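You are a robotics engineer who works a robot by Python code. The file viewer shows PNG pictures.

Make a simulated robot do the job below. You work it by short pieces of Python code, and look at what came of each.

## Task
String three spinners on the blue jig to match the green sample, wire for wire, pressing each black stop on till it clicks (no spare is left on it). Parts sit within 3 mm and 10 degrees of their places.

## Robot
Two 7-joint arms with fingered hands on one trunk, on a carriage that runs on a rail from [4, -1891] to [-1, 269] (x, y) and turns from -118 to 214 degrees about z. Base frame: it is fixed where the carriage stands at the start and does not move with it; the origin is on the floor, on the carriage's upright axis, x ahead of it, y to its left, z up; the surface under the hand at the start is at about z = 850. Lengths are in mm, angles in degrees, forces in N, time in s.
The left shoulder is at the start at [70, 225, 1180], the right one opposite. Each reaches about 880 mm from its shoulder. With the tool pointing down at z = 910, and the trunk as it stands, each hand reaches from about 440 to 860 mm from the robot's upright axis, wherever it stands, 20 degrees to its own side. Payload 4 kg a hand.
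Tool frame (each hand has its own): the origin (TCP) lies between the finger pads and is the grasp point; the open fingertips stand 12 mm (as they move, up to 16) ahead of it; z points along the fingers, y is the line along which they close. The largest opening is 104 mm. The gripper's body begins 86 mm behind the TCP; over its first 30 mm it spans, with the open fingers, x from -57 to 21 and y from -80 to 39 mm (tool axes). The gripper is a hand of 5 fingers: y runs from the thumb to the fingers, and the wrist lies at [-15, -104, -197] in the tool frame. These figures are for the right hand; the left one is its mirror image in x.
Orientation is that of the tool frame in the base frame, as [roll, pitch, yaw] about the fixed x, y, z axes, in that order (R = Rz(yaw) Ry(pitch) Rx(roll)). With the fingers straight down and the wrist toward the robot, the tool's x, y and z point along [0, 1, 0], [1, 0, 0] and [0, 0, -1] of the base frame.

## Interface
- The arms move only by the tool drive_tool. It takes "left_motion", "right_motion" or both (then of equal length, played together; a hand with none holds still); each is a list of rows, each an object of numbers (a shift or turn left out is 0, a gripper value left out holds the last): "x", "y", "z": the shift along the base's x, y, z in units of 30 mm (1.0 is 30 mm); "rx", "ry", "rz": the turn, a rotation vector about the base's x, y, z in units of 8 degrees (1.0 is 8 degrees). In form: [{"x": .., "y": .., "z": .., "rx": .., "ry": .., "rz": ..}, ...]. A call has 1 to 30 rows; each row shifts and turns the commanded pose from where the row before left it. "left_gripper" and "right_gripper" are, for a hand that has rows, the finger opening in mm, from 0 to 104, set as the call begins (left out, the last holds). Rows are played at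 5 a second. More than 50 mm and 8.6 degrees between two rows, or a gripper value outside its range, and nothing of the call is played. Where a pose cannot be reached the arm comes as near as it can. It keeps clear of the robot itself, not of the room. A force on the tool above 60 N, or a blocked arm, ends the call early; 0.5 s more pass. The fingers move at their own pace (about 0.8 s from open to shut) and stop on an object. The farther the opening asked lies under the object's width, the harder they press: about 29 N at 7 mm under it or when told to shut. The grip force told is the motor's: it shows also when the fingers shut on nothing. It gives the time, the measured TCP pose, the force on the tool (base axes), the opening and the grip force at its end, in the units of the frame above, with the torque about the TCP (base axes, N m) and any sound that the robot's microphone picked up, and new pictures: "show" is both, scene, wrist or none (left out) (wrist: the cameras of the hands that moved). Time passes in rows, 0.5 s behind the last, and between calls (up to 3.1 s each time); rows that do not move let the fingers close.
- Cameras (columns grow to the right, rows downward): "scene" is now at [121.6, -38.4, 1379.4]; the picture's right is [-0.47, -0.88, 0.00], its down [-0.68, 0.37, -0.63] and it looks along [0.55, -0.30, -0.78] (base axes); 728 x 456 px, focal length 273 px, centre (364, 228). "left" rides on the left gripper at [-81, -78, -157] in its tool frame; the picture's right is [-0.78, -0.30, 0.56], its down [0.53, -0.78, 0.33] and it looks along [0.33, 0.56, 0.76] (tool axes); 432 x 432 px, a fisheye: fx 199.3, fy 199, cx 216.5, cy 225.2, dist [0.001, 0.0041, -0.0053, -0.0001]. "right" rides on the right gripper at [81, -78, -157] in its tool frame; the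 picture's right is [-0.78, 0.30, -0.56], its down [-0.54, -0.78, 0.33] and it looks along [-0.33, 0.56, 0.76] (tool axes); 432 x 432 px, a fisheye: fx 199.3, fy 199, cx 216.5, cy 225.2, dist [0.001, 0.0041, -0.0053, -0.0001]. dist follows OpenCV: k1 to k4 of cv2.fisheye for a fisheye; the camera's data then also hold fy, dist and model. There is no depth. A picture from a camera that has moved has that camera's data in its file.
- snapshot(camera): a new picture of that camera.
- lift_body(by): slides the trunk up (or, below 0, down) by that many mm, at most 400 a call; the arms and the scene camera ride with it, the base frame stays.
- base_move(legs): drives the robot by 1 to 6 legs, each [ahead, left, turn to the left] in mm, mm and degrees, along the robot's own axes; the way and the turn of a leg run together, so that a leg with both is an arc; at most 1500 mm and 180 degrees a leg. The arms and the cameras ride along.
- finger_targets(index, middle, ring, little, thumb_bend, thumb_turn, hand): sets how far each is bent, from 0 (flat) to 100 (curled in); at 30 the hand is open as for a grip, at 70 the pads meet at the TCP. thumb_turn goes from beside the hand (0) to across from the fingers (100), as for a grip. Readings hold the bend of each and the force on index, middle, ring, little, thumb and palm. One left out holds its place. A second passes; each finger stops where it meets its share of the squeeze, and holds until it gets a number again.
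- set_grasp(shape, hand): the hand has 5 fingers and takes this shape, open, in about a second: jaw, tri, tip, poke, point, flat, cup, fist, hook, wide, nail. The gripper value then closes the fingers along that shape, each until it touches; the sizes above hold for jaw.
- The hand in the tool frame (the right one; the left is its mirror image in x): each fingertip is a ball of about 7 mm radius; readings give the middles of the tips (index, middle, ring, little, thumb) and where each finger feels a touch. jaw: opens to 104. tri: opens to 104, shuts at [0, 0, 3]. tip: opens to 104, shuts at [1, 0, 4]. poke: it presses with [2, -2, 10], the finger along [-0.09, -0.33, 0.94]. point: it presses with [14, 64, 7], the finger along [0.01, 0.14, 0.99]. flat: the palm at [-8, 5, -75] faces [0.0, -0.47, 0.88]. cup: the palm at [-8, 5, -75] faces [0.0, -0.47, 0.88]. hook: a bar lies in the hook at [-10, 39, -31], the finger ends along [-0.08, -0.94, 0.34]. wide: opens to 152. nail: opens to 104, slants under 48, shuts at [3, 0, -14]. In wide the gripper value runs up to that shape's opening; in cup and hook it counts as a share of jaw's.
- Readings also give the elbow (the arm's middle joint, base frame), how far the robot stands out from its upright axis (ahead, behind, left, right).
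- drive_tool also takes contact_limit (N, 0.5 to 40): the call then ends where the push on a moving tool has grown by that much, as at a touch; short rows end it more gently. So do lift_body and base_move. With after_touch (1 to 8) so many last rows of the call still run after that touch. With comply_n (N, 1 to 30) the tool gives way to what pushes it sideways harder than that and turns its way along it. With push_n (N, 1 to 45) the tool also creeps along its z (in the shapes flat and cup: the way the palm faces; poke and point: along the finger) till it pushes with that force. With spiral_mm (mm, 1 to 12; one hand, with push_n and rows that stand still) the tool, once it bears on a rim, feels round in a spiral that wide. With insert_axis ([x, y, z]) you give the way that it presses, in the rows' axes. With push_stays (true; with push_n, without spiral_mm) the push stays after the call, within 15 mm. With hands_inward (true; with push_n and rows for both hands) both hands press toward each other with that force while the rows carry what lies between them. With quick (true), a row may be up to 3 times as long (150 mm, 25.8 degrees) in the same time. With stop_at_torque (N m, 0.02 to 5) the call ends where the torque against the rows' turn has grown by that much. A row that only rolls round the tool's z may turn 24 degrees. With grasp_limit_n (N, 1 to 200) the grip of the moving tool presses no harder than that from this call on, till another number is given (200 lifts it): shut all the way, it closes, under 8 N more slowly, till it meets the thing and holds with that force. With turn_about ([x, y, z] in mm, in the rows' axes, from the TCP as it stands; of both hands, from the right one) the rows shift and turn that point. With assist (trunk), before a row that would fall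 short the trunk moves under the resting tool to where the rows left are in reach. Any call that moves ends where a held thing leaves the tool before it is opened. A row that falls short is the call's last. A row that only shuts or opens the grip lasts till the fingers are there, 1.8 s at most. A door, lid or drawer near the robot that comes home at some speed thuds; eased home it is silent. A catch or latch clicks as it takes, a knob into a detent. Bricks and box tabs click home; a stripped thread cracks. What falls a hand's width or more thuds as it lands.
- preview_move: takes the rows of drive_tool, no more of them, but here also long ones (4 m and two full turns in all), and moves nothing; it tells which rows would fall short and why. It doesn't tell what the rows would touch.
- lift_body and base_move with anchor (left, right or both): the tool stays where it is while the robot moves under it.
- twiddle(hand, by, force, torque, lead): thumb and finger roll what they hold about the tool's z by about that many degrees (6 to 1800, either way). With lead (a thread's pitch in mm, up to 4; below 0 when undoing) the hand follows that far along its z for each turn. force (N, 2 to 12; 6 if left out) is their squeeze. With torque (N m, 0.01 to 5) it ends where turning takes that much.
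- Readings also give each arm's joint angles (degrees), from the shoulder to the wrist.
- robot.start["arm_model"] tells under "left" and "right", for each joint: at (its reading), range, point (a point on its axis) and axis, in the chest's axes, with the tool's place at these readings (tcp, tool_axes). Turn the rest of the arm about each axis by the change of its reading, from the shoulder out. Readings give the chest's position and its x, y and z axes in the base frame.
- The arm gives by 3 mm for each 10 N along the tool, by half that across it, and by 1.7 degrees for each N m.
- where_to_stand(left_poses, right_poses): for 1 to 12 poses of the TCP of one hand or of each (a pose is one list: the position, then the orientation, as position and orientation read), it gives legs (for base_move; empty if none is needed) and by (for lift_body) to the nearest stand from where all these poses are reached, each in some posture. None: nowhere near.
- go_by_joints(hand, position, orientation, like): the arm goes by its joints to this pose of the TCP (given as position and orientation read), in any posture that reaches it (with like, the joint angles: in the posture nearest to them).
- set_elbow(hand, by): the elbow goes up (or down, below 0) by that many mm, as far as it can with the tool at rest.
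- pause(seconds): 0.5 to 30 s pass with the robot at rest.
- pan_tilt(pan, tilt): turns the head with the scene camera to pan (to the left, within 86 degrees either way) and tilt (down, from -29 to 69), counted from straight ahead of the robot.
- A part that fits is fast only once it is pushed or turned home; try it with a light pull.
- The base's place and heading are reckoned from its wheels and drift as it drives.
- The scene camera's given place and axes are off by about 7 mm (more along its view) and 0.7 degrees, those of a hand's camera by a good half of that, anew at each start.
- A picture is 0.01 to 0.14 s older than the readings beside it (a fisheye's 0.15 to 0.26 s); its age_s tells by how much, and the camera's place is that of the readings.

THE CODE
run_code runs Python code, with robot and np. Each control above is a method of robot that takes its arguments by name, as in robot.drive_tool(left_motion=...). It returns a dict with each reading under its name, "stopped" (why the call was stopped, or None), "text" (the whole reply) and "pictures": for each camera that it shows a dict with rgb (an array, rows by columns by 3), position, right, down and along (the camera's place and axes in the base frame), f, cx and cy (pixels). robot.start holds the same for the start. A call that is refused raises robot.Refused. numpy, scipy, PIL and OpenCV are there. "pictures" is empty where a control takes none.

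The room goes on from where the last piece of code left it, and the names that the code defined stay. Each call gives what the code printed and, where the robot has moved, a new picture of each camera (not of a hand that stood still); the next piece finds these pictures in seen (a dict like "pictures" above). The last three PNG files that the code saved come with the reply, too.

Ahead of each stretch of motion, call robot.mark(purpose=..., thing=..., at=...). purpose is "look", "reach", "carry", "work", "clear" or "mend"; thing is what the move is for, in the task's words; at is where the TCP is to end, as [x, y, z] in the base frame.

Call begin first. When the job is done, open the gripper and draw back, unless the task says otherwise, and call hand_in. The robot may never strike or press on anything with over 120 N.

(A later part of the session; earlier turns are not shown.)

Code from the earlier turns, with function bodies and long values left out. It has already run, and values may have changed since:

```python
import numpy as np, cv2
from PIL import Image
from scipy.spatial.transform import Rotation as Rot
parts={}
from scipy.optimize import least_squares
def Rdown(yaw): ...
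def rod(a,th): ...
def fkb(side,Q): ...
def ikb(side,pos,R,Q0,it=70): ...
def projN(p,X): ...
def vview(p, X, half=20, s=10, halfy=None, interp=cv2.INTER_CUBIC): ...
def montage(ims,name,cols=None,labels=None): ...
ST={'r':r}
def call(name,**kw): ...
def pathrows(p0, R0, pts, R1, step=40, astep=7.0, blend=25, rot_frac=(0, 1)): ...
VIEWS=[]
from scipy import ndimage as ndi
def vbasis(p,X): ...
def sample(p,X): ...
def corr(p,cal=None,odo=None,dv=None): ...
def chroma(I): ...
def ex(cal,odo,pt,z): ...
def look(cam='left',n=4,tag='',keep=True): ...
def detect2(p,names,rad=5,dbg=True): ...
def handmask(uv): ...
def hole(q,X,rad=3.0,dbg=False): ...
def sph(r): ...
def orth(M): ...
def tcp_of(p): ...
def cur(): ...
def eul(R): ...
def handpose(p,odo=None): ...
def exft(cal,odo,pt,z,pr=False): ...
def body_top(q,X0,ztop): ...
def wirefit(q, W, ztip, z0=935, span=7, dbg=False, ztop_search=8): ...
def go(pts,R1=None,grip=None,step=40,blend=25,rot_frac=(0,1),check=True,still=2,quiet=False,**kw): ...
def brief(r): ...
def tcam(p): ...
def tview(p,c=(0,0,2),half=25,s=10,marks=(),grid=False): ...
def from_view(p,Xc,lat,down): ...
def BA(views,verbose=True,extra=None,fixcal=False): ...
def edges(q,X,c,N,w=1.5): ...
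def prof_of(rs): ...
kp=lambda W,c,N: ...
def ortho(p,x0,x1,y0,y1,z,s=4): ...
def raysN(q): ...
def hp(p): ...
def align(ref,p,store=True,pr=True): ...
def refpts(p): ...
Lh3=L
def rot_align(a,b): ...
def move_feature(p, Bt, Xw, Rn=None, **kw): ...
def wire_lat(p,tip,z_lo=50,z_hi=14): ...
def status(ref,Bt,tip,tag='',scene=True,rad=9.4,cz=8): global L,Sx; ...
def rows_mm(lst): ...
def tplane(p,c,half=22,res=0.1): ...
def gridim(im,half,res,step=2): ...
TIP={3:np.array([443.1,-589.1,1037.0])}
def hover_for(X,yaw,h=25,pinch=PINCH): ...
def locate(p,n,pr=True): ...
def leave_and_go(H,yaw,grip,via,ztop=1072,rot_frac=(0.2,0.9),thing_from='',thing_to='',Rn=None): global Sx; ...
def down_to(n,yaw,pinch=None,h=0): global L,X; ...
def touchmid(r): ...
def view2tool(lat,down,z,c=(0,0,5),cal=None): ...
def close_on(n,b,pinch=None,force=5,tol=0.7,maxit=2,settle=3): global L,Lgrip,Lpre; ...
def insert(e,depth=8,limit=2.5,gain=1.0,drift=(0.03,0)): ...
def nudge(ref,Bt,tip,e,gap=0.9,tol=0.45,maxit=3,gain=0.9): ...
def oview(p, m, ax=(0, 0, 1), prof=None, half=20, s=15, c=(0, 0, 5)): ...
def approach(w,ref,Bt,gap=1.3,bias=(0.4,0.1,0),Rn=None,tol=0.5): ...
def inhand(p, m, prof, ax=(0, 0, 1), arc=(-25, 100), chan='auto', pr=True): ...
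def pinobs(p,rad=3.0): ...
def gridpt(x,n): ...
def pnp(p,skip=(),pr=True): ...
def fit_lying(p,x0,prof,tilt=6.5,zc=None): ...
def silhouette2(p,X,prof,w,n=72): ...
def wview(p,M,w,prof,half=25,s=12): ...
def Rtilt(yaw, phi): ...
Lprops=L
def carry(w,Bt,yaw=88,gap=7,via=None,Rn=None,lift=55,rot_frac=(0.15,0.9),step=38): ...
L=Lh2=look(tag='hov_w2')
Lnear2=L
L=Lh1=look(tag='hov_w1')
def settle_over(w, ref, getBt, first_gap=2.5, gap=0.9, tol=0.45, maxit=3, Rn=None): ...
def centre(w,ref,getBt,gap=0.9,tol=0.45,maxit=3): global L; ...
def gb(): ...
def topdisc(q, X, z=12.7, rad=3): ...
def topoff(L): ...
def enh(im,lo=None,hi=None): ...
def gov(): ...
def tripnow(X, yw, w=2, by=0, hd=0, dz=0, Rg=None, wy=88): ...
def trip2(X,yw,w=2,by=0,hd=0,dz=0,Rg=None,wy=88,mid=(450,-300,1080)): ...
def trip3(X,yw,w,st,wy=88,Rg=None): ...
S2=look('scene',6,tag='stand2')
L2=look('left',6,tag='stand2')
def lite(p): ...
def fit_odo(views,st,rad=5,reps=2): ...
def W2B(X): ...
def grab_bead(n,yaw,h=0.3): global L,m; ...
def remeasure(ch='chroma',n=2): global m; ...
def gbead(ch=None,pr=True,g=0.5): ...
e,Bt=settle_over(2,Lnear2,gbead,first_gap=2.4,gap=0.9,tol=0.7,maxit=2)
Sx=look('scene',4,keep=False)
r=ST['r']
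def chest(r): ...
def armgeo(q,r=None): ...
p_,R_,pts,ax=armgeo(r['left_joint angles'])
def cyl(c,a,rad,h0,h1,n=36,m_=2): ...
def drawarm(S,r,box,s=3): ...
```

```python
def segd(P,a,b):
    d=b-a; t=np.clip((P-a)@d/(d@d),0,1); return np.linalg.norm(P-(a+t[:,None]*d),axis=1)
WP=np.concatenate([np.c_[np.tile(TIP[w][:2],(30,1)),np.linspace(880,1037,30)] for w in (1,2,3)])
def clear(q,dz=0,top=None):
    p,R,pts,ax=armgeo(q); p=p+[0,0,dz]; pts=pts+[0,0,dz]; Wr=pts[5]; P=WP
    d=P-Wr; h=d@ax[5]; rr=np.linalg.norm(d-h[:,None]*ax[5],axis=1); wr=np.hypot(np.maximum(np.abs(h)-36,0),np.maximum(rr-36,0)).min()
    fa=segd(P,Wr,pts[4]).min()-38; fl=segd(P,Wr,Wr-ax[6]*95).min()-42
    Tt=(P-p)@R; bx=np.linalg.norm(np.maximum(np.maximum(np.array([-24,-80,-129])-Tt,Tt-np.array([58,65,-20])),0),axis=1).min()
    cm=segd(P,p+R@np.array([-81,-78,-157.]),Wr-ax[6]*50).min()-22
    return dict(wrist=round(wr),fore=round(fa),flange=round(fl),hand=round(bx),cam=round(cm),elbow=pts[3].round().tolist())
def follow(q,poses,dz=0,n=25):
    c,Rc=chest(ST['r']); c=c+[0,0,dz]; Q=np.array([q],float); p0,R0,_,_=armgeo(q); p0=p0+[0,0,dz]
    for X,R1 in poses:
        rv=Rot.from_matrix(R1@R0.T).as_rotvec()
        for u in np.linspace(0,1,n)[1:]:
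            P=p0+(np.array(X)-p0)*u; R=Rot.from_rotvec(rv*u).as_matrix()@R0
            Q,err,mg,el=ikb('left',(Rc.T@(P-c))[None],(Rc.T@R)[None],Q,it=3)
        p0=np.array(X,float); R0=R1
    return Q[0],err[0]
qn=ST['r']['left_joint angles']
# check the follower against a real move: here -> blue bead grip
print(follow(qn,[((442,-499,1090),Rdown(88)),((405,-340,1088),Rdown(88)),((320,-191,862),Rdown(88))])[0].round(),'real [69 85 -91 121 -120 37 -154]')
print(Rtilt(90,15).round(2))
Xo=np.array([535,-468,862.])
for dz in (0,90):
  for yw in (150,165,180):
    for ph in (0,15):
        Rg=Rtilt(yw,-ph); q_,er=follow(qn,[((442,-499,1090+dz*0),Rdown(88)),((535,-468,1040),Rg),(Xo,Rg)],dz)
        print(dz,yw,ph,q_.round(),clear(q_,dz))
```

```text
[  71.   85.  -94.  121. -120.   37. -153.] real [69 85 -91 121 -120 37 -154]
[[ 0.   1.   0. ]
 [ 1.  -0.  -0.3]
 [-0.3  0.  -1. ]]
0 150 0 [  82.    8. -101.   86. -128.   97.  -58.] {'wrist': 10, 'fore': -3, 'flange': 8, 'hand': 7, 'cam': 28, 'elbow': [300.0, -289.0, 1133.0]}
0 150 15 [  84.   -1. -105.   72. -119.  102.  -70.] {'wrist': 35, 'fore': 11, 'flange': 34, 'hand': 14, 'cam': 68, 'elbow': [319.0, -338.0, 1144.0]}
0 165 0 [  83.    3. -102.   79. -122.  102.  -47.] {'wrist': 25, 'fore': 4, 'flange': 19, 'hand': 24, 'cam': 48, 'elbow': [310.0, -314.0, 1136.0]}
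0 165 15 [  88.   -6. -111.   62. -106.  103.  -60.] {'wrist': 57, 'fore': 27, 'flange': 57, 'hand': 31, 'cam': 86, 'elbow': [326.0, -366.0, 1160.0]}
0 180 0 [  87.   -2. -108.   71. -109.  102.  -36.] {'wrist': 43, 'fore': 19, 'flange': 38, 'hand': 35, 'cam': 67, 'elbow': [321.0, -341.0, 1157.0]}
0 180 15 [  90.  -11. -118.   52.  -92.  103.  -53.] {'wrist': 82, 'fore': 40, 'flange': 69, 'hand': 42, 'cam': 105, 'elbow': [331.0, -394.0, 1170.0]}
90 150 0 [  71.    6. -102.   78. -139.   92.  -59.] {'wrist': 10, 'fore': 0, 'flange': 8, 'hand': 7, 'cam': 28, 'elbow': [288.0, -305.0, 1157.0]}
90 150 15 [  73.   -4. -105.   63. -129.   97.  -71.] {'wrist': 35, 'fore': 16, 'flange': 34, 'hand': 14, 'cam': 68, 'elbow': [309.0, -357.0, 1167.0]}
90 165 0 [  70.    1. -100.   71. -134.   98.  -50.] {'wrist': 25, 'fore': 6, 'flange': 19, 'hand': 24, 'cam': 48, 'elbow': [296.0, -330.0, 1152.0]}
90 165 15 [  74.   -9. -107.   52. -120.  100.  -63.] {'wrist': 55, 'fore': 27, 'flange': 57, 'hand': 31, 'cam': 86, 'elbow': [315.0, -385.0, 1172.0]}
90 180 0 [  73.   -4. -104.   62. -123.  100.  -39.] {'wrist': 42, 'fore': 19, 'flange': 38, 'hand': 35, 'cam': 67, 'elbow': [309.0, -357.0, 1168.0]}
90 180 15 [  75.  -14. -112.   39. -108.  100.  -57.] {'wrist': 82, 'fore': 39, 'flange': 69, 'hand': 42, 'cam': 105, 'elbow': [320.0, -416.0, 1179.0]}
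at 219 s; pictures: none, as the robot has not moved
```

```python
V={ (p['tag'],p['cam']):p for p in VIEWS}
Lb=look(keep=False,n=8); align(Lnear2,Lb)
Xo=np.array([535,-468,856.])
ims=[vview(corr(p),Xo,30,8) for p in (Lb,L2,Lh1,Lh3)]
ims+=[vview(corr(V[k]),np.array([591,-366,856.]),30,8) for k in (('hov_grn1','left'),('at_grn1','left'),('hov_red1','left'),('at_red1','left'))]
ims+=[vview(corr(p),np.array([763,-317,856.]),30,8) for p in (Lprops,V[('hov_yb2','left')],V[('at_yb2','left')],V[('hov_yb','left')])]
montage(ims,'a.png',cols=4)
```

```text
align 16983 cc 0.85 [ 0.24 -2.62  0.93  0.1   0.04 -0.07] sd [0.05 0.07 0.05 0.01 0.01 0.01]
at 219 s; pictures: a.png
```

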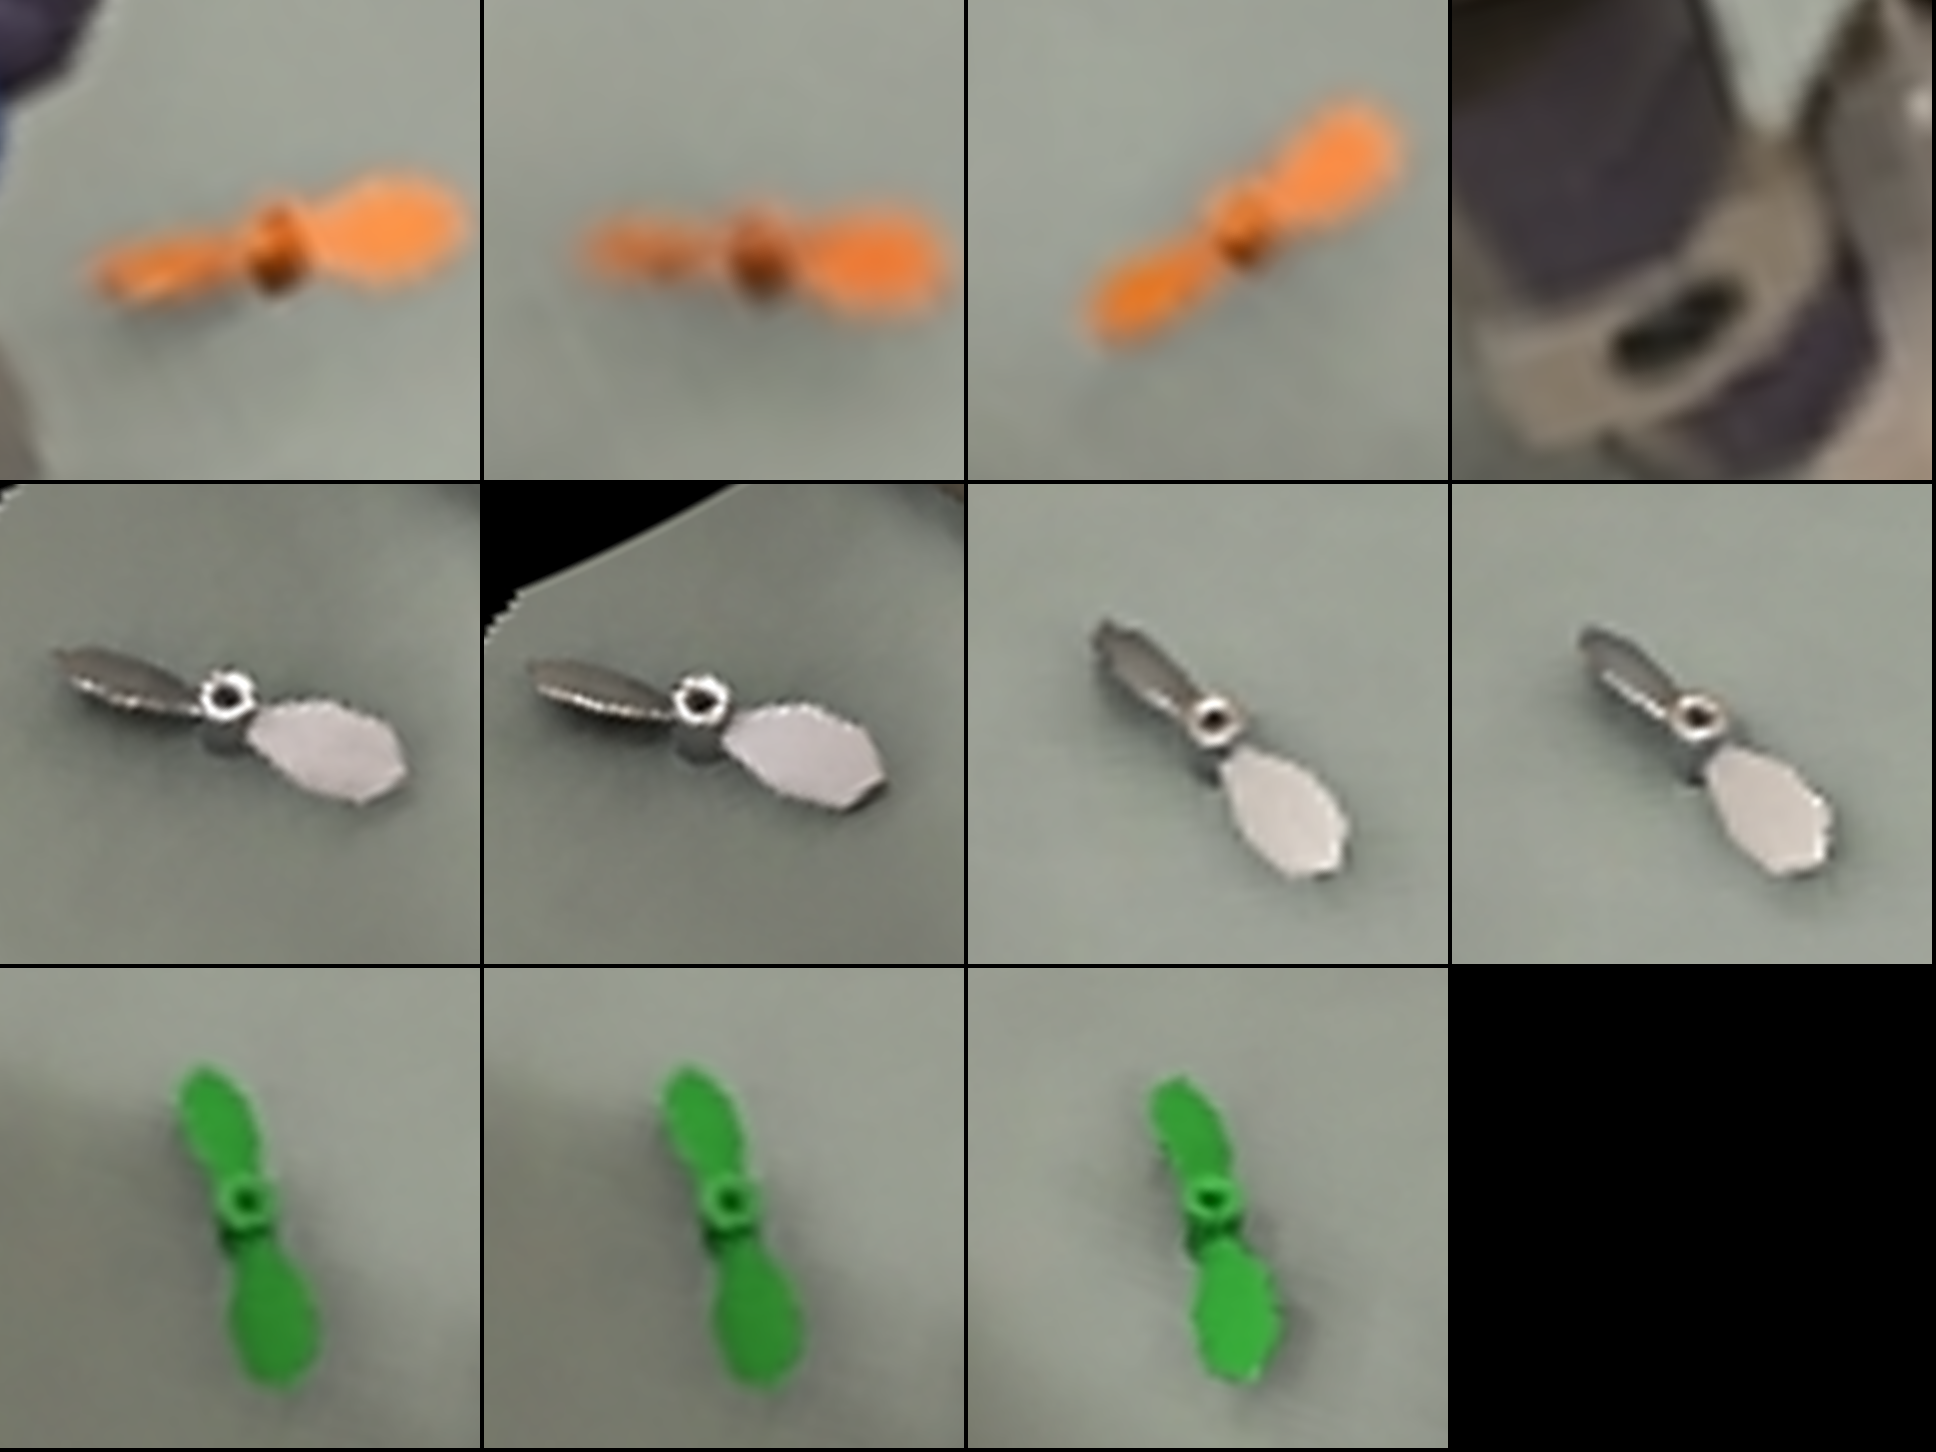

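```python
from scipy.spatial import ConvexHull
PS=dict(rh=3.6,H=12.,s0=13.,a=10.,b=6.,psi=30.,zb=0.)
def prop_parts(C,Rp,S=PS):
    t=np.linspace(0,2*np.pi,24,endpoint=False); out=[np.concatenate([np.c_[S['rh']*np.cos(t),S['rh']*np.sin(t),np.full(24,z)] for z in(-S['H']/2,S['H']/2)])]
    ps=np.radians(S['psi'])
    for sg in(1,-1):
        w=S['b']*np.sin(t)*(1+S.get('e',0)*np.cos(t)); B=np.c_[sg*(S['s0']+S['a']*np.cos(t)),sg*w*np.cos(ps),w*np.sin(ps)+S['zb']]; n=np.array([0,-sg*np.sin(ps),np.cos(ps)])*0.4
        out.append(np.r_[B+n,B-n])
    return [C+x@Rp.T for x in out]
def Rprop(az,tx=0,ty=0): return rod([0,0,1],np.radians(az))@Rot.from_euler('xy',[tx,ty],degrees=True).as_matrix()
def sdf2(P2,G):
    eq=ConvexHull(P2).equations; return (G@eq[:,:2].T+eq[:,2]).max(-1)
def prop_obs(q,X0,half=28,st=0.5):
    a,r_,d,D=vbasis(q,X0); g=np.arange(-half,half+.01,st); gx,gy=np.meshgrid(g,g); I=sample(q,X0+gx[...,None]*r_+gy[...,None]*d)
    return dict(q=q,X0=X0,a=a,r=r_,d=d,D=D,G=np.stack([gx,gy],-1),I=I,px=D/q['f'])
def to2(o,P):
    v=P-o['q']['position']; k=o['D']/(v@o['a']); return np.stack([v@o['r']*k,v@o['d']*k],-1)
def prop_sd(o,C,Rp,S=PS): return np.min([sdf2(to2(o,P),o['G']) for P in prop_parts(C,Rp,S)],0)
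def alpha_chroma(o,sd):
    Y,C=chroma(o['I']); Cn=C/(ndi.gaussian_filter(Y,o['px']/0.5)[...,None]+25); bg=np.median(Cn[(sd>4)&(sd<8)],0); fg=np.median(Cn[sd<-1.5],0); u=fg-bg
    return np.clip((Cn-bg)@u/(u@u),0,1)
from scipy.special import ndtr
def fit_prop(obs,x0,shape=False,S=None,prior=(50,50,.3,50,5,5),blur=0.9):
    S=dict(PS if S is None else S); keys=['rh','H','s0','a','b','psi','zb','e']; S.setdefault('e',0.); x0=np.array(x0,float); x=np.r_[x0,[S[k] for k in keys] if shape else [],np.zeros(2*len(obs))]; ns=6+len(keys)*shape
    for rep in range(2):
        S2=dict(S); S2.update(zip(keys,x[6:ns]))
        for o in obs: sd=prop_sd(o,x[:3],Rprop(*x[3:6]),S2); o['al']=alpha_chroma(o,sd); o['mk']=(sd<5)&o.get('ok',True)
        def f(x):
            S2=dict(S); S2.update(zip(keys,x[6:ns])); R=[(x[:6]-x0)/np.array(prior),x[ns:]/0.4]
            for k,o in enumerate(obs):
                sd=prop_sd(o,x[:3]+x[ns+2*k]*o['r']+x[ns+2*k+1]*o['d'],Rprop(*x[3:6]),S2); R.append((ndtr(-sd/(blur*o['px']))-o['al'])[o['mk']]/0.15*0.5/o['px']/2)
            return np.concatenate(R)
        s=least_squares(f,x,diff_step=None,x_scale=1.0,max_nfev=12,jac=lambda x:np.stack([(f(x+e*0.03)-f(x-e*0.03))/0.06 for e in np.eye(len(x))],1)); x=s.x
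    S2=dict(S); S2.update(zip(keys,x[6:ns])); sdv=np.sqrt(np.diag(np.linalg.pinv(s.jac.T@s.jac)))
    return x[:6],S2,sdv[:ns],x[ns:]
def prop_view(q,C,Rp,S=None,half=28,s=9,X0=None):
    S=PS if S is None else S; X0=C if X0 is None else X0; im=vview(q,X0,half,s).copy(); a,r_,d,D=vbasis(q,X0); o=dict(q=q,a=a,r=r_,d=d,D=D)
    for k,P in enumerate(prop_parts(C,Rp,S)):
        for u in to2(o,P if k==0 else P[:24]): cv2.circle(im,(int((u[0]+half)*s),int((u[1]+half)*s)),1,(0,255,255) if k==0 else (255,0,255),-1)
    return im
X0=np.array([763,-317,856.])
obs=[prop_obs(corr(p),X0) for p in (V[('hov_yb2','left')],V[('at_yb2','left')],V[('hov_yb','left')],V[('lying1','left')],V[('hov_rb','left')])]
for o in obs: print(o['q']['position'].round(),round(o['D']))
for psi in(30,-30):
    x,S_,sdv,off=fit_prop(obs[:4],[763,-317,856,15,0,0],True,dict(PS,psi=psi),prior=(50,50,2,50,5,5)); print(x,{k:round(v,1) for k,v in S_.items()},sdv)
    if psi==30: ims=[]
    ims+=[prop_view(o['q'],x[:3],Rprop(*x[3:]),S_,s=7) for o in obs]
montage(ims,'a.png',cols=5)
```

```text
[ 639. -320. 1065.] 243
[ 639. -324. 1020.] 205
[ 648. -137. 1053.] 290
[ 582. -236. 1142.] 347
[ 485. -165. 1065.] 380
[ 759.4 -318.   853.5   16.2   -7.6  -12.8] {'rh': np.float64(3.7), 'H': np.float64(41.3), 's0': np.float64(3.3), 'a': np.float64(17.2), 'b': np.float64(5.3), 'psi': np.float64(56.3), 'zb': np.float64(4.2), 'e': np.float64(1.4)} [0.4 0.3 0.8 0.3 0.4 0.4 0.1 1.3 0.4 0.4 0.3 1.1 0.6 0.2]
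[ 766.2 -316.4  858.7   16.8  -11.1   -8.3] {'rh': np.float64(3.6), 'H': np.float64(16.3), 's0': np.float64(11.2), 'a': np.float64(11.4), 'b': np.float64(8.4), 'psi': np.float64(-56.2), 'zb': np.float64(-11.3), 'e': np.float64(0.2)} [0.4 0.3 0.7 0.3 0.4 0.7 0.1 1.2 0.3 0.2 0.2 1.  0.5 0.1]
at 219 s; pictures: a.png
```

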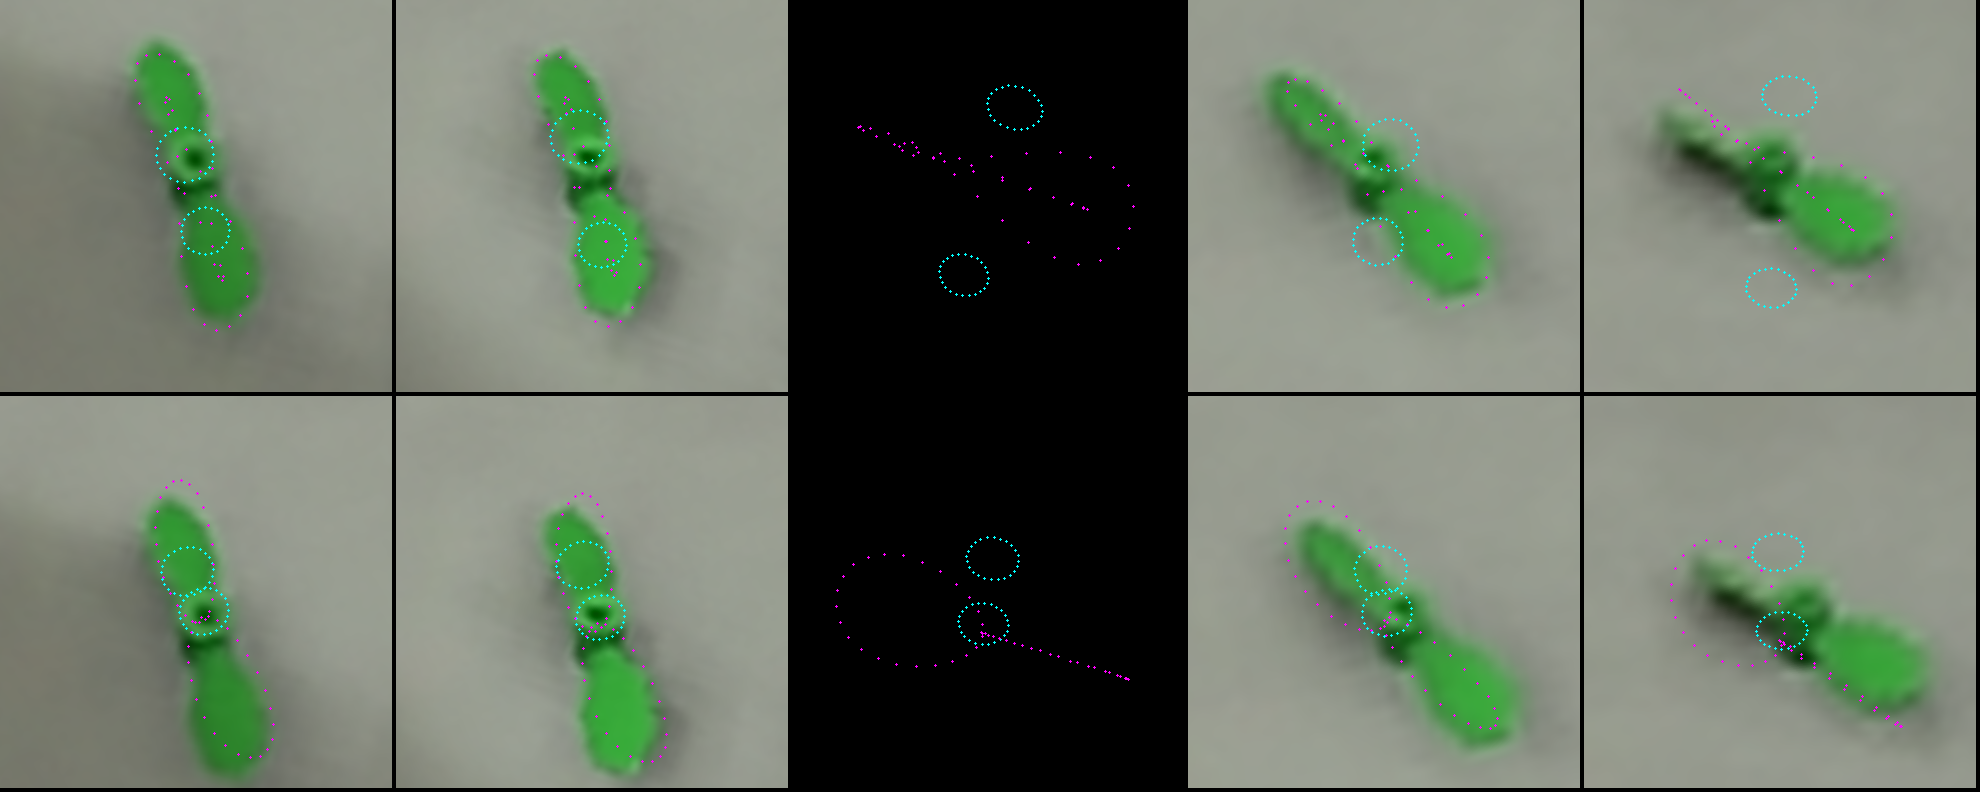

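```python
def fit_prop(obs,x0,shape=False,S=None,prior=(50,50,.3,50,5,5),blur=0.9,offsd=0.4):
    S=dict(PS if S is None else S); keys=['rh','H','s0','a','b','psi','zb','e']; S.setdefault('e',0.); x0=np.array(x0,float); k0=np.array([S[k] for k in keys] if shape else []); x=np.r_[x0,k0,np.zeros(2*len(obs))]; ns=6+len(keys)*shape
    for rep in range(2):
        S2=dict(S); S2.update(zip(keys,x[6:ns]))
        for o in obs:
            sd=prop_sd(o,x[:3],Rprop(*x[3:6]),S2); o['al']=o.get('alf',alpha_chroma)(o,sd); o['mk']=(sd<5)&o.get('ok',True)
        def f(x):
            S2=dict(S); S2.update(zip(keys,x[6:ns])); R=[(x[:6]-x0)/np.array(prior),x[ns:]/offsd]
            if shape: R.append((x[6:ns]-k0)/np.array([1,3,2,2,2,15,1,.3]))
            for k,o in enumerate(obs):
                C=x[:3]+x[ns+2*k]*o['r']+x[ns+2*k+1]*o['d']; Rp=Rprop(*x[3:6])
                sd=prop_sd(o,C,Rp,S2); R.append((ndtr(-sd/(blur*o['px']))-o['al'])[o['mk']]/0.15*0.5/o['px']/2)
                if 'hole' in o: R.append((to2(o,(C+Rp[:,2]*(S2['H']/2-0.3))[None])[0]-to2(o,o['hole'][None])[0])/(0.15*o['px']))
            return np.concatenate(R)
        s=least_squares(f,x,x_scale=1.0,max_nfev=12,jac=lambda x:np.stack([(f(x+e*0.03)-f(x-e*0.03))/0.06 for e in np.eye(len(x))],1)); x=s.x
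    S2=dict(S); S2.update(zip(keys,x[6:ns])); sdv=np.sqrt(np.diag(np.linalg.pinv(s.jac.T@s.jac)))
    return x[:6],{k:float(v) for k,v in S2.items()},sdv[:ns],x[ns:]
obs=[prop_obs(corr(p),X0) for p in (V[('hov_yb2','left')],V[('at_yb2','left')],V[('lying1','left')],V[('hov_rb','left')])]
for o in obs[:3]: o['hole']=hole(o['q'],X0+[0,-0.5,6],rad=3)['X']
x,S_,sdv,off=fit_prop(obs,[763,-317,856,15,0,0],True,dict(PS,psi=30),prior=(50,50,2,50,10,10)); print(x,{k:round(v,1) for k,v in S_.items()},sdv,off)
montage([prop_view(o['q'],x[:3]+off[2*k]*o['r']+off[2*k+1]*o['d'],Rprop(*x[3:]),S_,s=8) for k,o in enumerate(obs)],'a.png',cols=4)
```

```text
[ 761.6 -317.7  855.7   14.2   -1.2    0.8] {'rh': 3.3, 'H': 9.2, 's0': 12.2, 'a': 10.7, 'b': 5.4, 'psi': 36.5, 'zb': -0.4, 'e': 0.3} [0.5 0.2 0.7 0.3 0.9 1.  0.1 0.6 0.6 0.5 0.2 2.  0.3 0.1] [ 0.1  0.  -0.   0.1 -0.1 -0.  -0.  -0. ]
at 219 s; pictures: a.png
```

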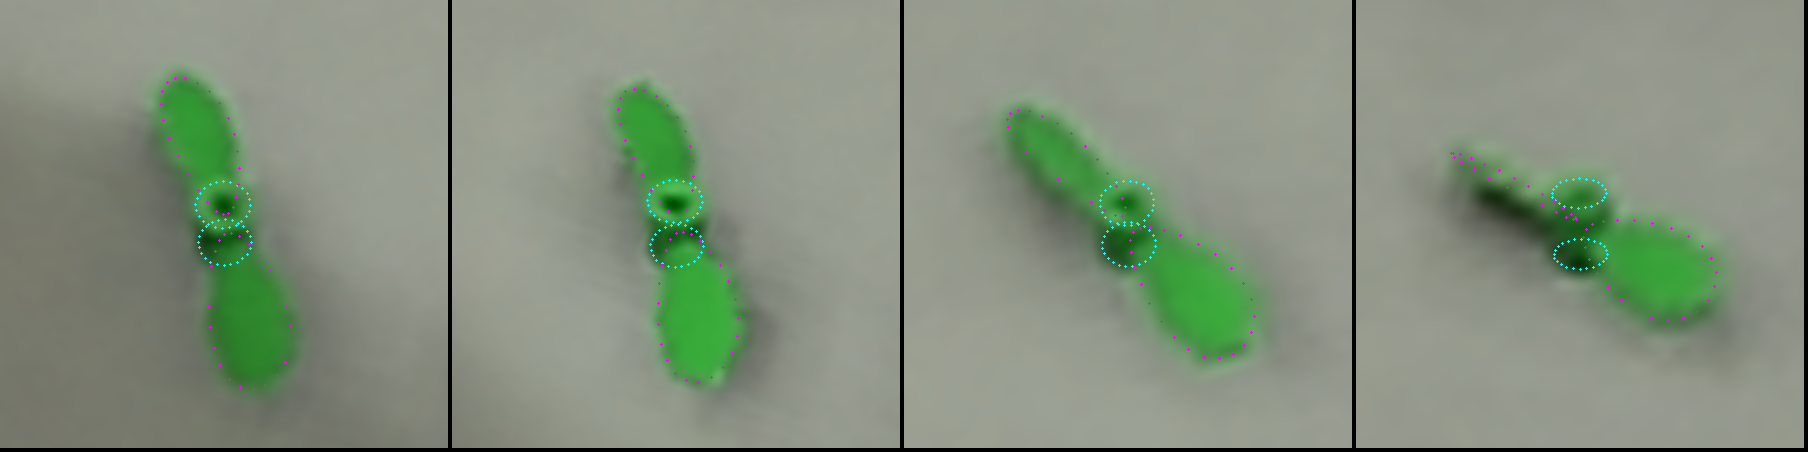

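```python
PS.update(rh=3.4,H=9.8,s0=12.3,a=10.6,b=5.4,psi=35.,zb=0.,e=0.28); parts['prop_grn']=np.array([761.3,-317.7,854.9])
X0=np.array([536,-471,855.])
obs=[prop_obs(corr(p),X0) for p in (Lb,L2,Lh1,Lnear2,Lh2,V[('hov_blu1','left')] if 0 else V[('stand1','scene')])]
x,S_,sdv,off=fit_prop(obs,[536,-471,855,133,0,0],False,prior=(50,50,.3,50,3,3)); print(x,sdv,off)
parts['prop_org']=x[:3].copy(); AZ={'prop_grn':14.2,'prop_org':x[3],'prop_sil':24}
montage([prop_view(o['q'],x[:3]+off[2*k]*o['r']+off[2*k+1]*o['d'],Rprop(*x[3:]),S_,s=7) for k,o in enumerate(obs)],'a.png',cols=3)
Xo=parts['prop_org']+[0,0,7]
for yw,ph in((150,20),(150,25),(155,20),(160,15),(160,20),(165,15),(145,30)):
    Rg=Rtilt(yw,-ph); q_,er=follow(qn,[((442,-499,1090),Rdown(88)),((535,-468,1040),Rg),(Xo,Rg)],0)
    print(yw,ph,q_.round(),clear(q_,0),trip3(parts['prop_org'],yw,2,(-509.5,6.8,0),Rg=Rg))
```

```text
[ 537.1 -472.3  855.1  132.2   -8.     1. ] [0.3 0.2 0.3 0.9 1.4 1.5] [ 0.1  0.1  0.2 -0.  -0.1 -0.3 -0.1  0.1 -0.1  0.3 -0.1 -0. ]
150 20 [  86.   -6. -108.   65. -115.  103.  -74.] {'wrist': 42, 'fore': 17, 'flange': 48, 'hand': 21, 'cam': 76, 'elbow': [325.0, -364.0, 1150.0]} None
150 25 [  87.  -10. -112.   59. -110.  103.  -79.] {'wrist': 53, 'fore': 22, 'flange': 61, 'hand': 25, 'cam': 85, 'elbow': [329.0, -387.0, 1155.0]} None
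155 20 [  87.   -8. -110.   62. -110.  103.  -71.] {'wrist': 51, 'fore': 22, 'flange': 58, 'hand': 27, 'cam': 83, 'elbow': [327.0, -374.0, 1155.0]} None
160 15 [  86.   -6. -109.   65. -110.  103.  -64.] {'wrist': 49, 'fore': 22, 'flange': 53, 'hand': 29, 'cam': 80, 'elbow': [325.0, -362.0, 1154.0]} None
160 20 [  88.   -9. -113.   58. -105.  103.  -69.] {'wrist': 61, 'fore': 27, 'flange': 66, 'hand': 33, 'cam': 90, 'elbow': [329.0, -384.0, 1159.0]} None
165 15 [  87.   -7. -111.   61. -106.  103.  -61.] {'wrist': 57, 'fore': 27, 'flange': 60, 'hand': 34, 'cam': 86, 'elbow': [327.0, -371.0, 1159.0]} None
145 30 [  87.  -12. -114.   56. -110.  103.  -85.] {'wrist': 56, 'fore': 20, 'flange': 64, 'hand': 22, 'cam': 86, 'elbow': [330.0, -400.0, 1154.0]} None
at 219 s; pictures: scene, a.png
```

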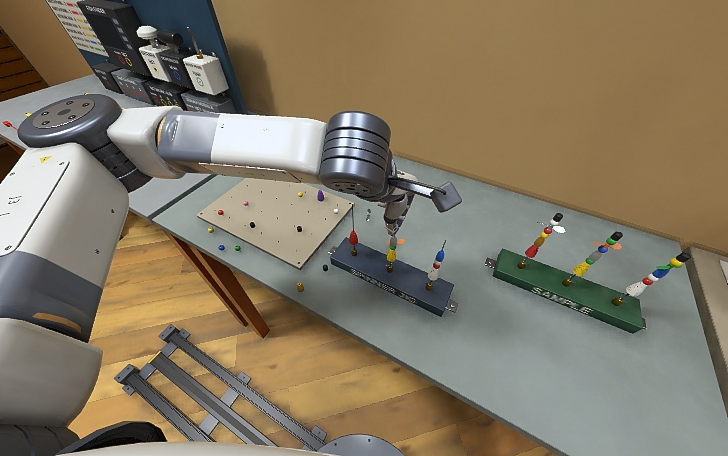

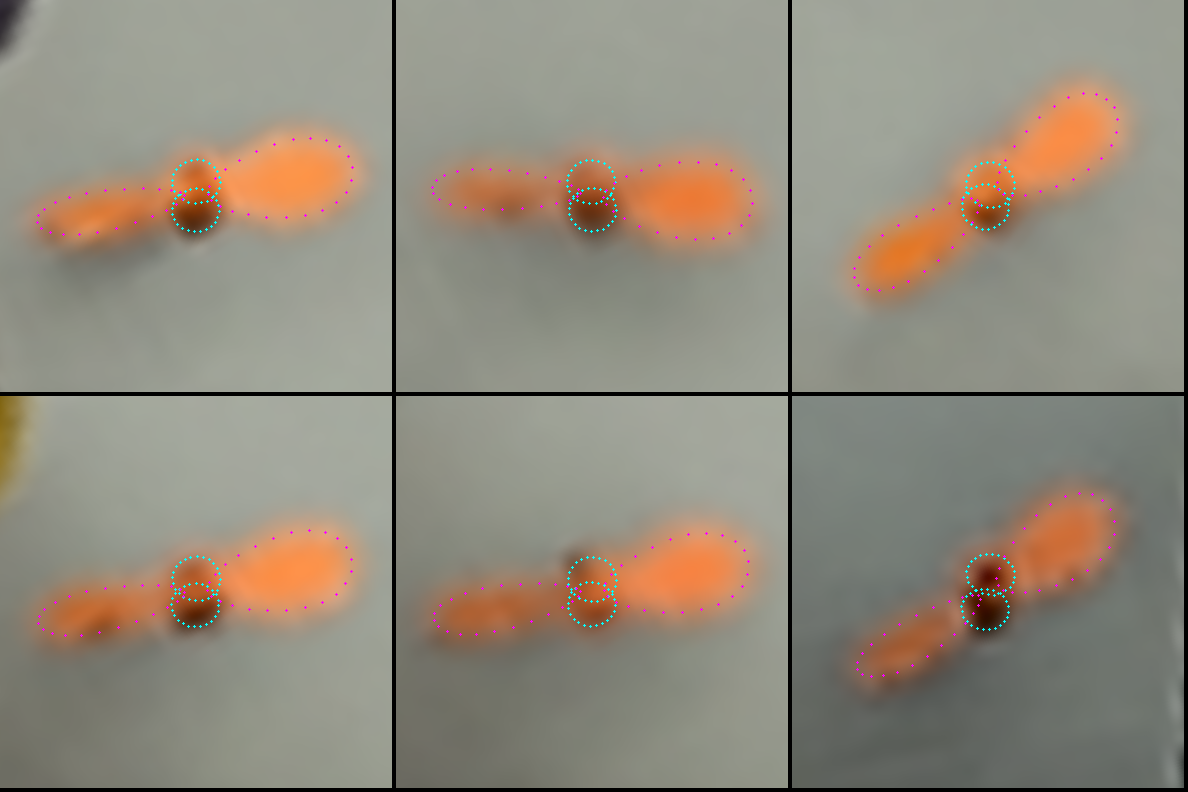

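```python
PP=np.array([0.3,0.45,4.3]); Rg=Rtilt(160,-16); Xg=np.r_[parts['prop_org'][:2],857.8]
H=W2B(Xg-Rg@PP+[0,0,28])
p0,R0=cur(); up=1056-p0[2]; p1=p0+[0,0,up]
r0=[(0,0,0),(0,0,0)]+[(0,0,up*f) for f in (0.2,0.4,0.4)]
rest=pathrows(p1,R0,[p1+[10,0,22],(545,-480,1070),(H[0]+4,H[1],H[2]+70),H],Rg,30,blend=45,rot_frac=(0.03,0.62))
print(robot.preview_move(left_motion=rows_mm(r0)+rest).get('left hand would fall short'),len(rest))
q_=np.array(qn,float); P=p1.copy(); R=R0.copy(); q_,_=follow(q_,[(P,R)])
for w_ in rest:
    P=P+30*np.array([w_.get(k,0) for k in 'xyz']); R=Rot.from_rotvec(8*np.array([w_.get(k,0) for k in('rx','ry','rz')]),degrees=True).as_matrix()@R
    q_,_=follow(q_,[(P,R)],n=4); c_=clear(q_); c_.pop('elbow'); print(P.round(),eul(R).round(),c_)
```

```text
None 19
[ 446. -498. 1063.] [-180.   -0.   88.] {'wrist': 204, 'fore': 207, 'flange': 112, 'hand': 46, 'cam': 174}
[ 453. -498. 1074.] [-179.   -1.   93.] {'wrist': 210, 'fore': 215, 'flange': 121, 'hand': 57, 'cam': 181}
[ 468. -495. 1077.] [-178.   -3.  100.] {'wrist': 207, 'fore': 213, 'flange': 122, 'hand': 60, 'cam': 176}
[ 483. -492. 1075.] [-178.   -4.  107.] {'wrist': 200, 'fore': 207, 'flange': 120, 'hand': 60, 'cam': 170}
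[ 499. -489. 1074.] [-178.   -6.  114.] {'wrist': 196, 'fore': 203, 'flange': 120, 'hand': 61, 'cam': 169}
[ 514. -486. 1071.] [-177.   -7.  121.] {'wrist': 190, 'fore': 197, 'flange': 121, 'hand': 60, 'cam': 171}
[ 528. -483. 1065.] [-177.   -9.  128.] {'wrist': 182, 'fore': 189, 'flange': 120, 'hand': 57, 'cam': 172}
[ 538. -480. 1053.] [-178.  -11.  135.] {'wrist': 172, 'fore': 177, 'flange': 116, 'hand': 49, 'cam': 168}
[ 543. -479. 1038.] [-178.  -12.  142.] {'wrist': 159, 'fore': 163, 'flange': 109, 'hand': 38, 'cam': 159}
[ 544. -478. 1022.] [-179.  -14.  149.] {'wrist': 148, 'fore': 149, 'flange': 101, 'hand': 31, 'cam': 149}
[ 543. -477. 1006.] [-179.  -15.  156.] {'wrist': 138, 'fore': 134, 'flange': 95, 'hand': 34, 'cam': 139}
[ 543. -476.  990.] [180. -16. 160.] {'wrist': 128, 'fore': 122, 'flange': 88, 'hand': 39, 'cam': 131}
[ 542. -475.  974.] [180. -16. 160.] {'wrist': 116, 'fore': 109, 'flange': 79, 'hand': 36, 'cam': 120}
[ 541. -475.  958.] [180. -16. 160.] {'wrist': 103, 'fore': 96, 'flange': 71, 'hand': 35, 'cam': 109}
[ 541. -475.  942.] [180. -16. 160.] {'wrist': 92, 'fore': 83, 'flange': 65, 'hand': 34, 'cam': 100}
[ 540. -475.  926.] [180. -16. 160.] {'wrist': 81, 'fore': 69, 'flange': 62, 'hand': 33, 'cam': 93}
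[ 539. -475.  911.] [180. -16. 160.] {'wrist': 72, 'fore': 56, 'flange': 60, 'hand': 33, 'cam': 87}
[ 538. -475.  897.] [180. -16. 160.] {'wrist': 64, 'fore': 45, 'flange': 60, 'hand': 32, 'cam': 83}
[ 538. -475.  890.] [180. -16. 160.] {'wrist': 61, 'fore': 39, 'flange': 59, 'hand': 32, 'cam': 82}
at 219 s; pictures: scene
```

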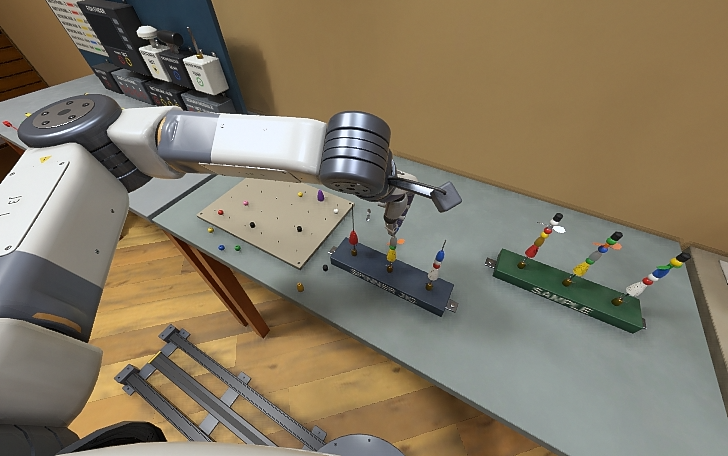

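```python
robot.mark(purpose='clear',thing='blue bead',at=list(p1))
r=call('drive_tool',left_motion=rows_mm(r0),left_gripper=19); brief(r)
robot.mark(purpose='reach',thing='orange propeller',at=list(H))
r=call('drive_tool',left_motion=rest+rows_mm([(0,0,0)]*3)); brief(r); print(clear(r['left_joint angles']),r['left_elbow'])
L=look(tag='hov_po'); pnp(L); Lhov=L
o=prop_obs(corr(L),parts['prop_org']); montage([prop_view(o['q'],parts['prop_org'],Rprop(AZ['prop_org']),s=11)],'a.png')
```

```text
t 220.9 stop None pos [445.2, -496.4, 1054.3] [-179.9, 0.0, 87.9] F [-0.4, -0.9, 0.3] None gap 17.7 0.0 touch None q [  97.   30.  -84.  121. -115.   83. -109.]
t 225.4 stop None pos [539.0, -474.3, 890.2] [179.9, -16.1, 160.0] F [-0.1, 0.9, -0.1] [-0.01, -0.17, 0.2] gap 17.7 0.1 touch None q [  86.   -5. -102.   64. -115.  109.  -67.]
{'wrist': 60, 'fore': 36, 'flange': 59, 'hand': 31, 'cam': 82, 'elbow': [322.0, -360.0, 1149.0]} [321.8, -362.1, 1150.2]
pnp {'yel1': 0.65} pins [] dv [ 1.26 -0.12  0.53 -0.02 -0.   -0.06] sd [0.63 0.77 0.49]
at 225 s; pictures: scene, left, a.png
```

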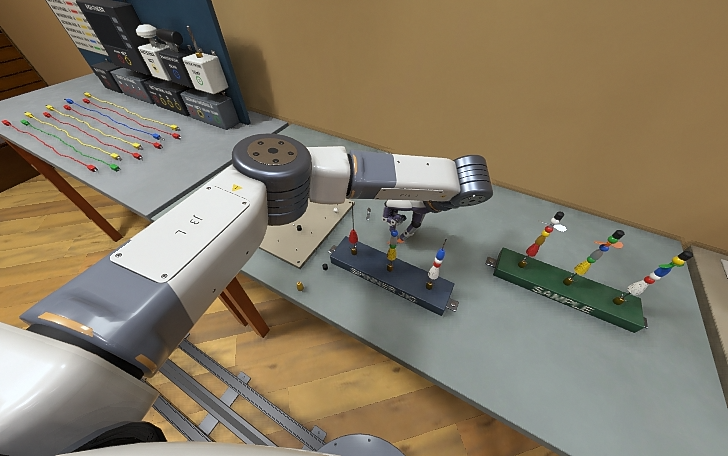

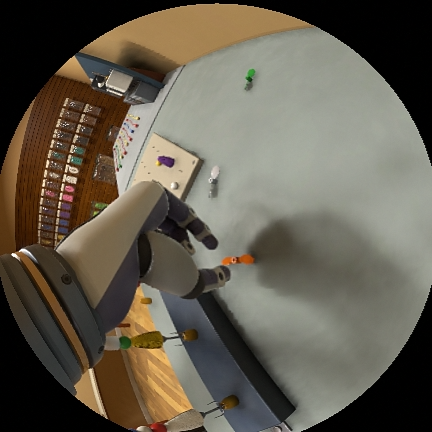

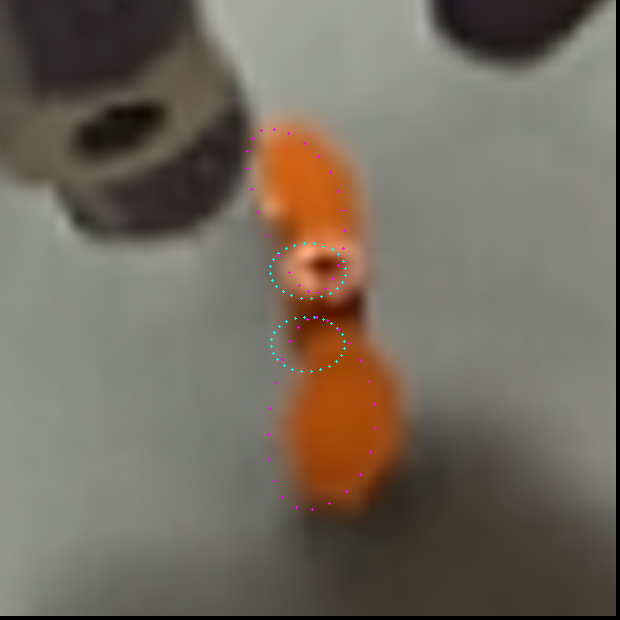

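```python
def d0(L): return np.r_[(np.array(L['r']['left_position'])-tcp_of(L)[0])/2,0,0,0]
def locprop(L,n,zc=854.9,prior=(50,50,.01,50,1.5,1.5),usehole=True,mask=None):
    q=corr(L); C=np.r_[parts[n][:2],zc]; o=prop_obs(q,C)
    if mask is not None: o['ok']=mask(o)
    x,S_,sdv,off=fit_prop([o],[*C,AZ[n],0,0],prior=prior,offsd=0.01)
    if usehole:
        o['hole']=hole(q,x[:3]+[0,0,4.6],rad=2)['X']; x,S_,sdv,off=fit_prop([o],[*x[:4],0,0],prior=prior,offsd=0.01)
    T,R=handpose(L); print(n,x.round(1),'pinch point in tool',(R.T@(np.r_[x[:2],857.8]-T)).round(2).tolist())
    return x,o
L['dv']=d0(L); x,o=locprop(L,'prop_org'); im0=prop_view(o['q'],x[:3],Rprop(*x[3:]),s=11)
parts['prop_org']=x[:3].copy(); AZ['prop_org']=x[3]
robot.mark(purpose='reach',thing='orange propeller',at=list(W2B(np.r_[x[:2],857.8]-Rg@PP)))
r=move_feature(L,PP,np.r_[x[:2],858.6],Rg,step=8,contact_limit=2.5,still=3); print(clear(r['left_joint angles']))
L=look(tag='at_po'); L['dv']=d0(L); x,o=locprop(L,'prop_org')
montage([im0,prop_view(o['q'],x[:3],Rprop(*x[3:]),s=11)],'a.png')
```

```text
prop_org [ 536.3 -470.6  854.9  133.3    0.1   -1.1] pinch point in tool [-4.98, 0.73, 31.47]
shift [-2.22, 1.08, -26.77]
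t 227.4 stop None pos [538.0, -472.4, 864.1] [179.9, -16.1, 160.0] F [0.3, 0.3, -0.2] [-0.02, 0.06, -0.07] gap 17.7 0.1 touch None q [  81.   -5. -100.   63. -120.  109.  -68.]
{'wrist': 50, 'fore': 11, 'flange': 56, 'hand': 30, 'cam': 82, 'elbow': [320.0, -359.0, 1123.0]}
prop_org [ 536.8 -469.2  854.9  132.6    2.8   -0.5] pinch point in tool [0.28, 1.14, 6.14]
at 227 s; pictures: scene, left, a.png
```

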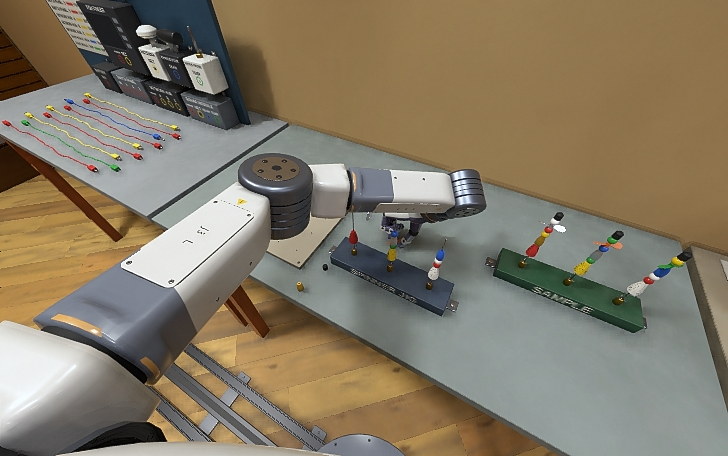

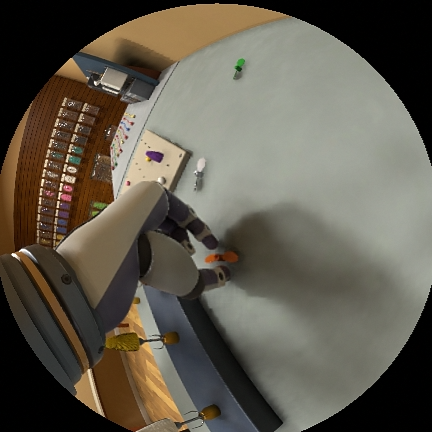

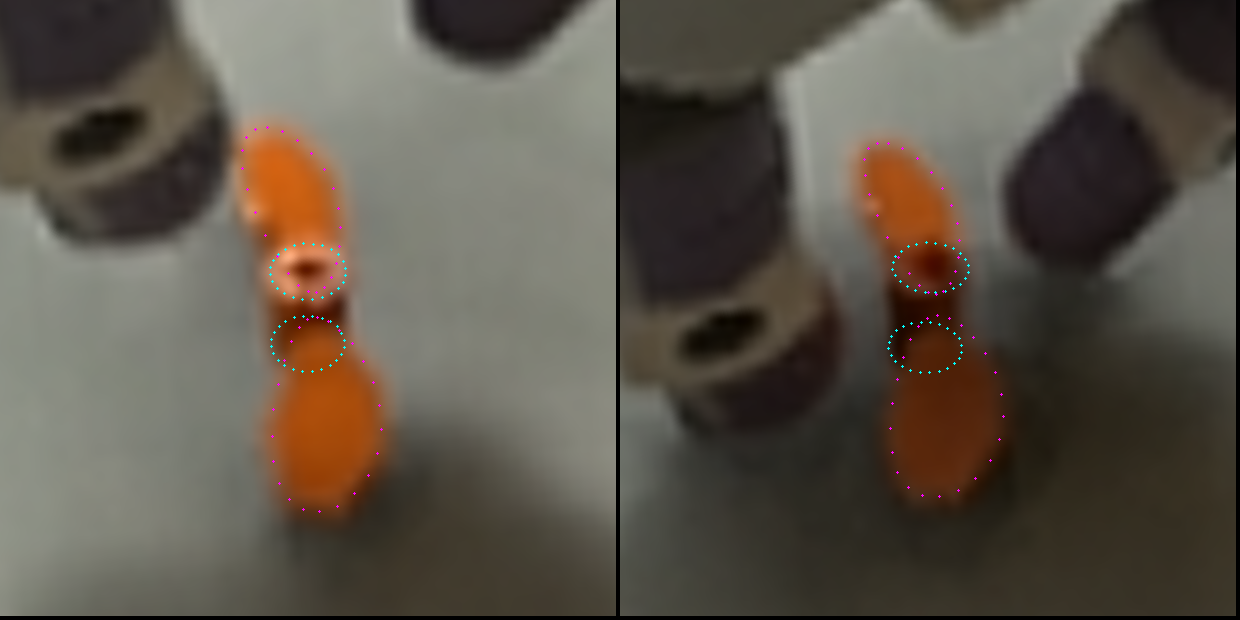

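```python
parts['prop_org']=x[:3].copy()
r=move_feature(L,PP,np.r_[x[:2],857.3],None,step=8,contact_limit=2,still=3); print(clear(r['left_joint angles']),r['left_fingertips'],r['left_finger forces'])
L=look(tag='at_po2'); L['dv']=d0(L); x,o=locprop(L,'prop_org'); print(handpose(L)[0])
montage([prop_view(o['q'],x[:3],Rprop(*x[3:]),s=11)],'a.png')
```

```text
shift [-0.23, 0.81, -2.28]
t 228.4 stop stopped in row 2 (left hand): the force on the tool changed by as much as was asked; the commanded pose now lies on the row's line, as far along as the tool got pos [537.0, -472.4, 864.1] [180.0, -16.1, 160.0] F [-0.1, -0.7, 0.6] None gap 17.6 0.0 touch None q [  81.   -5. -100.   63. -120.  109.  -68.]
  >> stopped in row 2 (left hand): the force on the tool changed by as much as was asked; the commanded pose now lies on the row's line, as far along as the tool got
{'wrist': 50, 'fore': 11, 'flange': 56, 'hand': 30, 'cam': 82, 'elbow': [320.0, -359.0, 1123.0]} [[-0.2, 16.9, 3.6], [8.1, -3.9, -48.2], [25.0, -6.7, -54.9], [36.4, -7.4, -62.1], [-0.7, -18.2, 2.9]] [0.0, 0.0, 0.0, 0.0, 0.2, 0.1]
prop_org [ 535.3 -469.2  854.9  133.2   -1.    -1.4] pinch point in tool [0.77, 1.43, 5.88]
[ 537.  -471.3  863.2]
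at 228 s; pictures: scene, a.png
```

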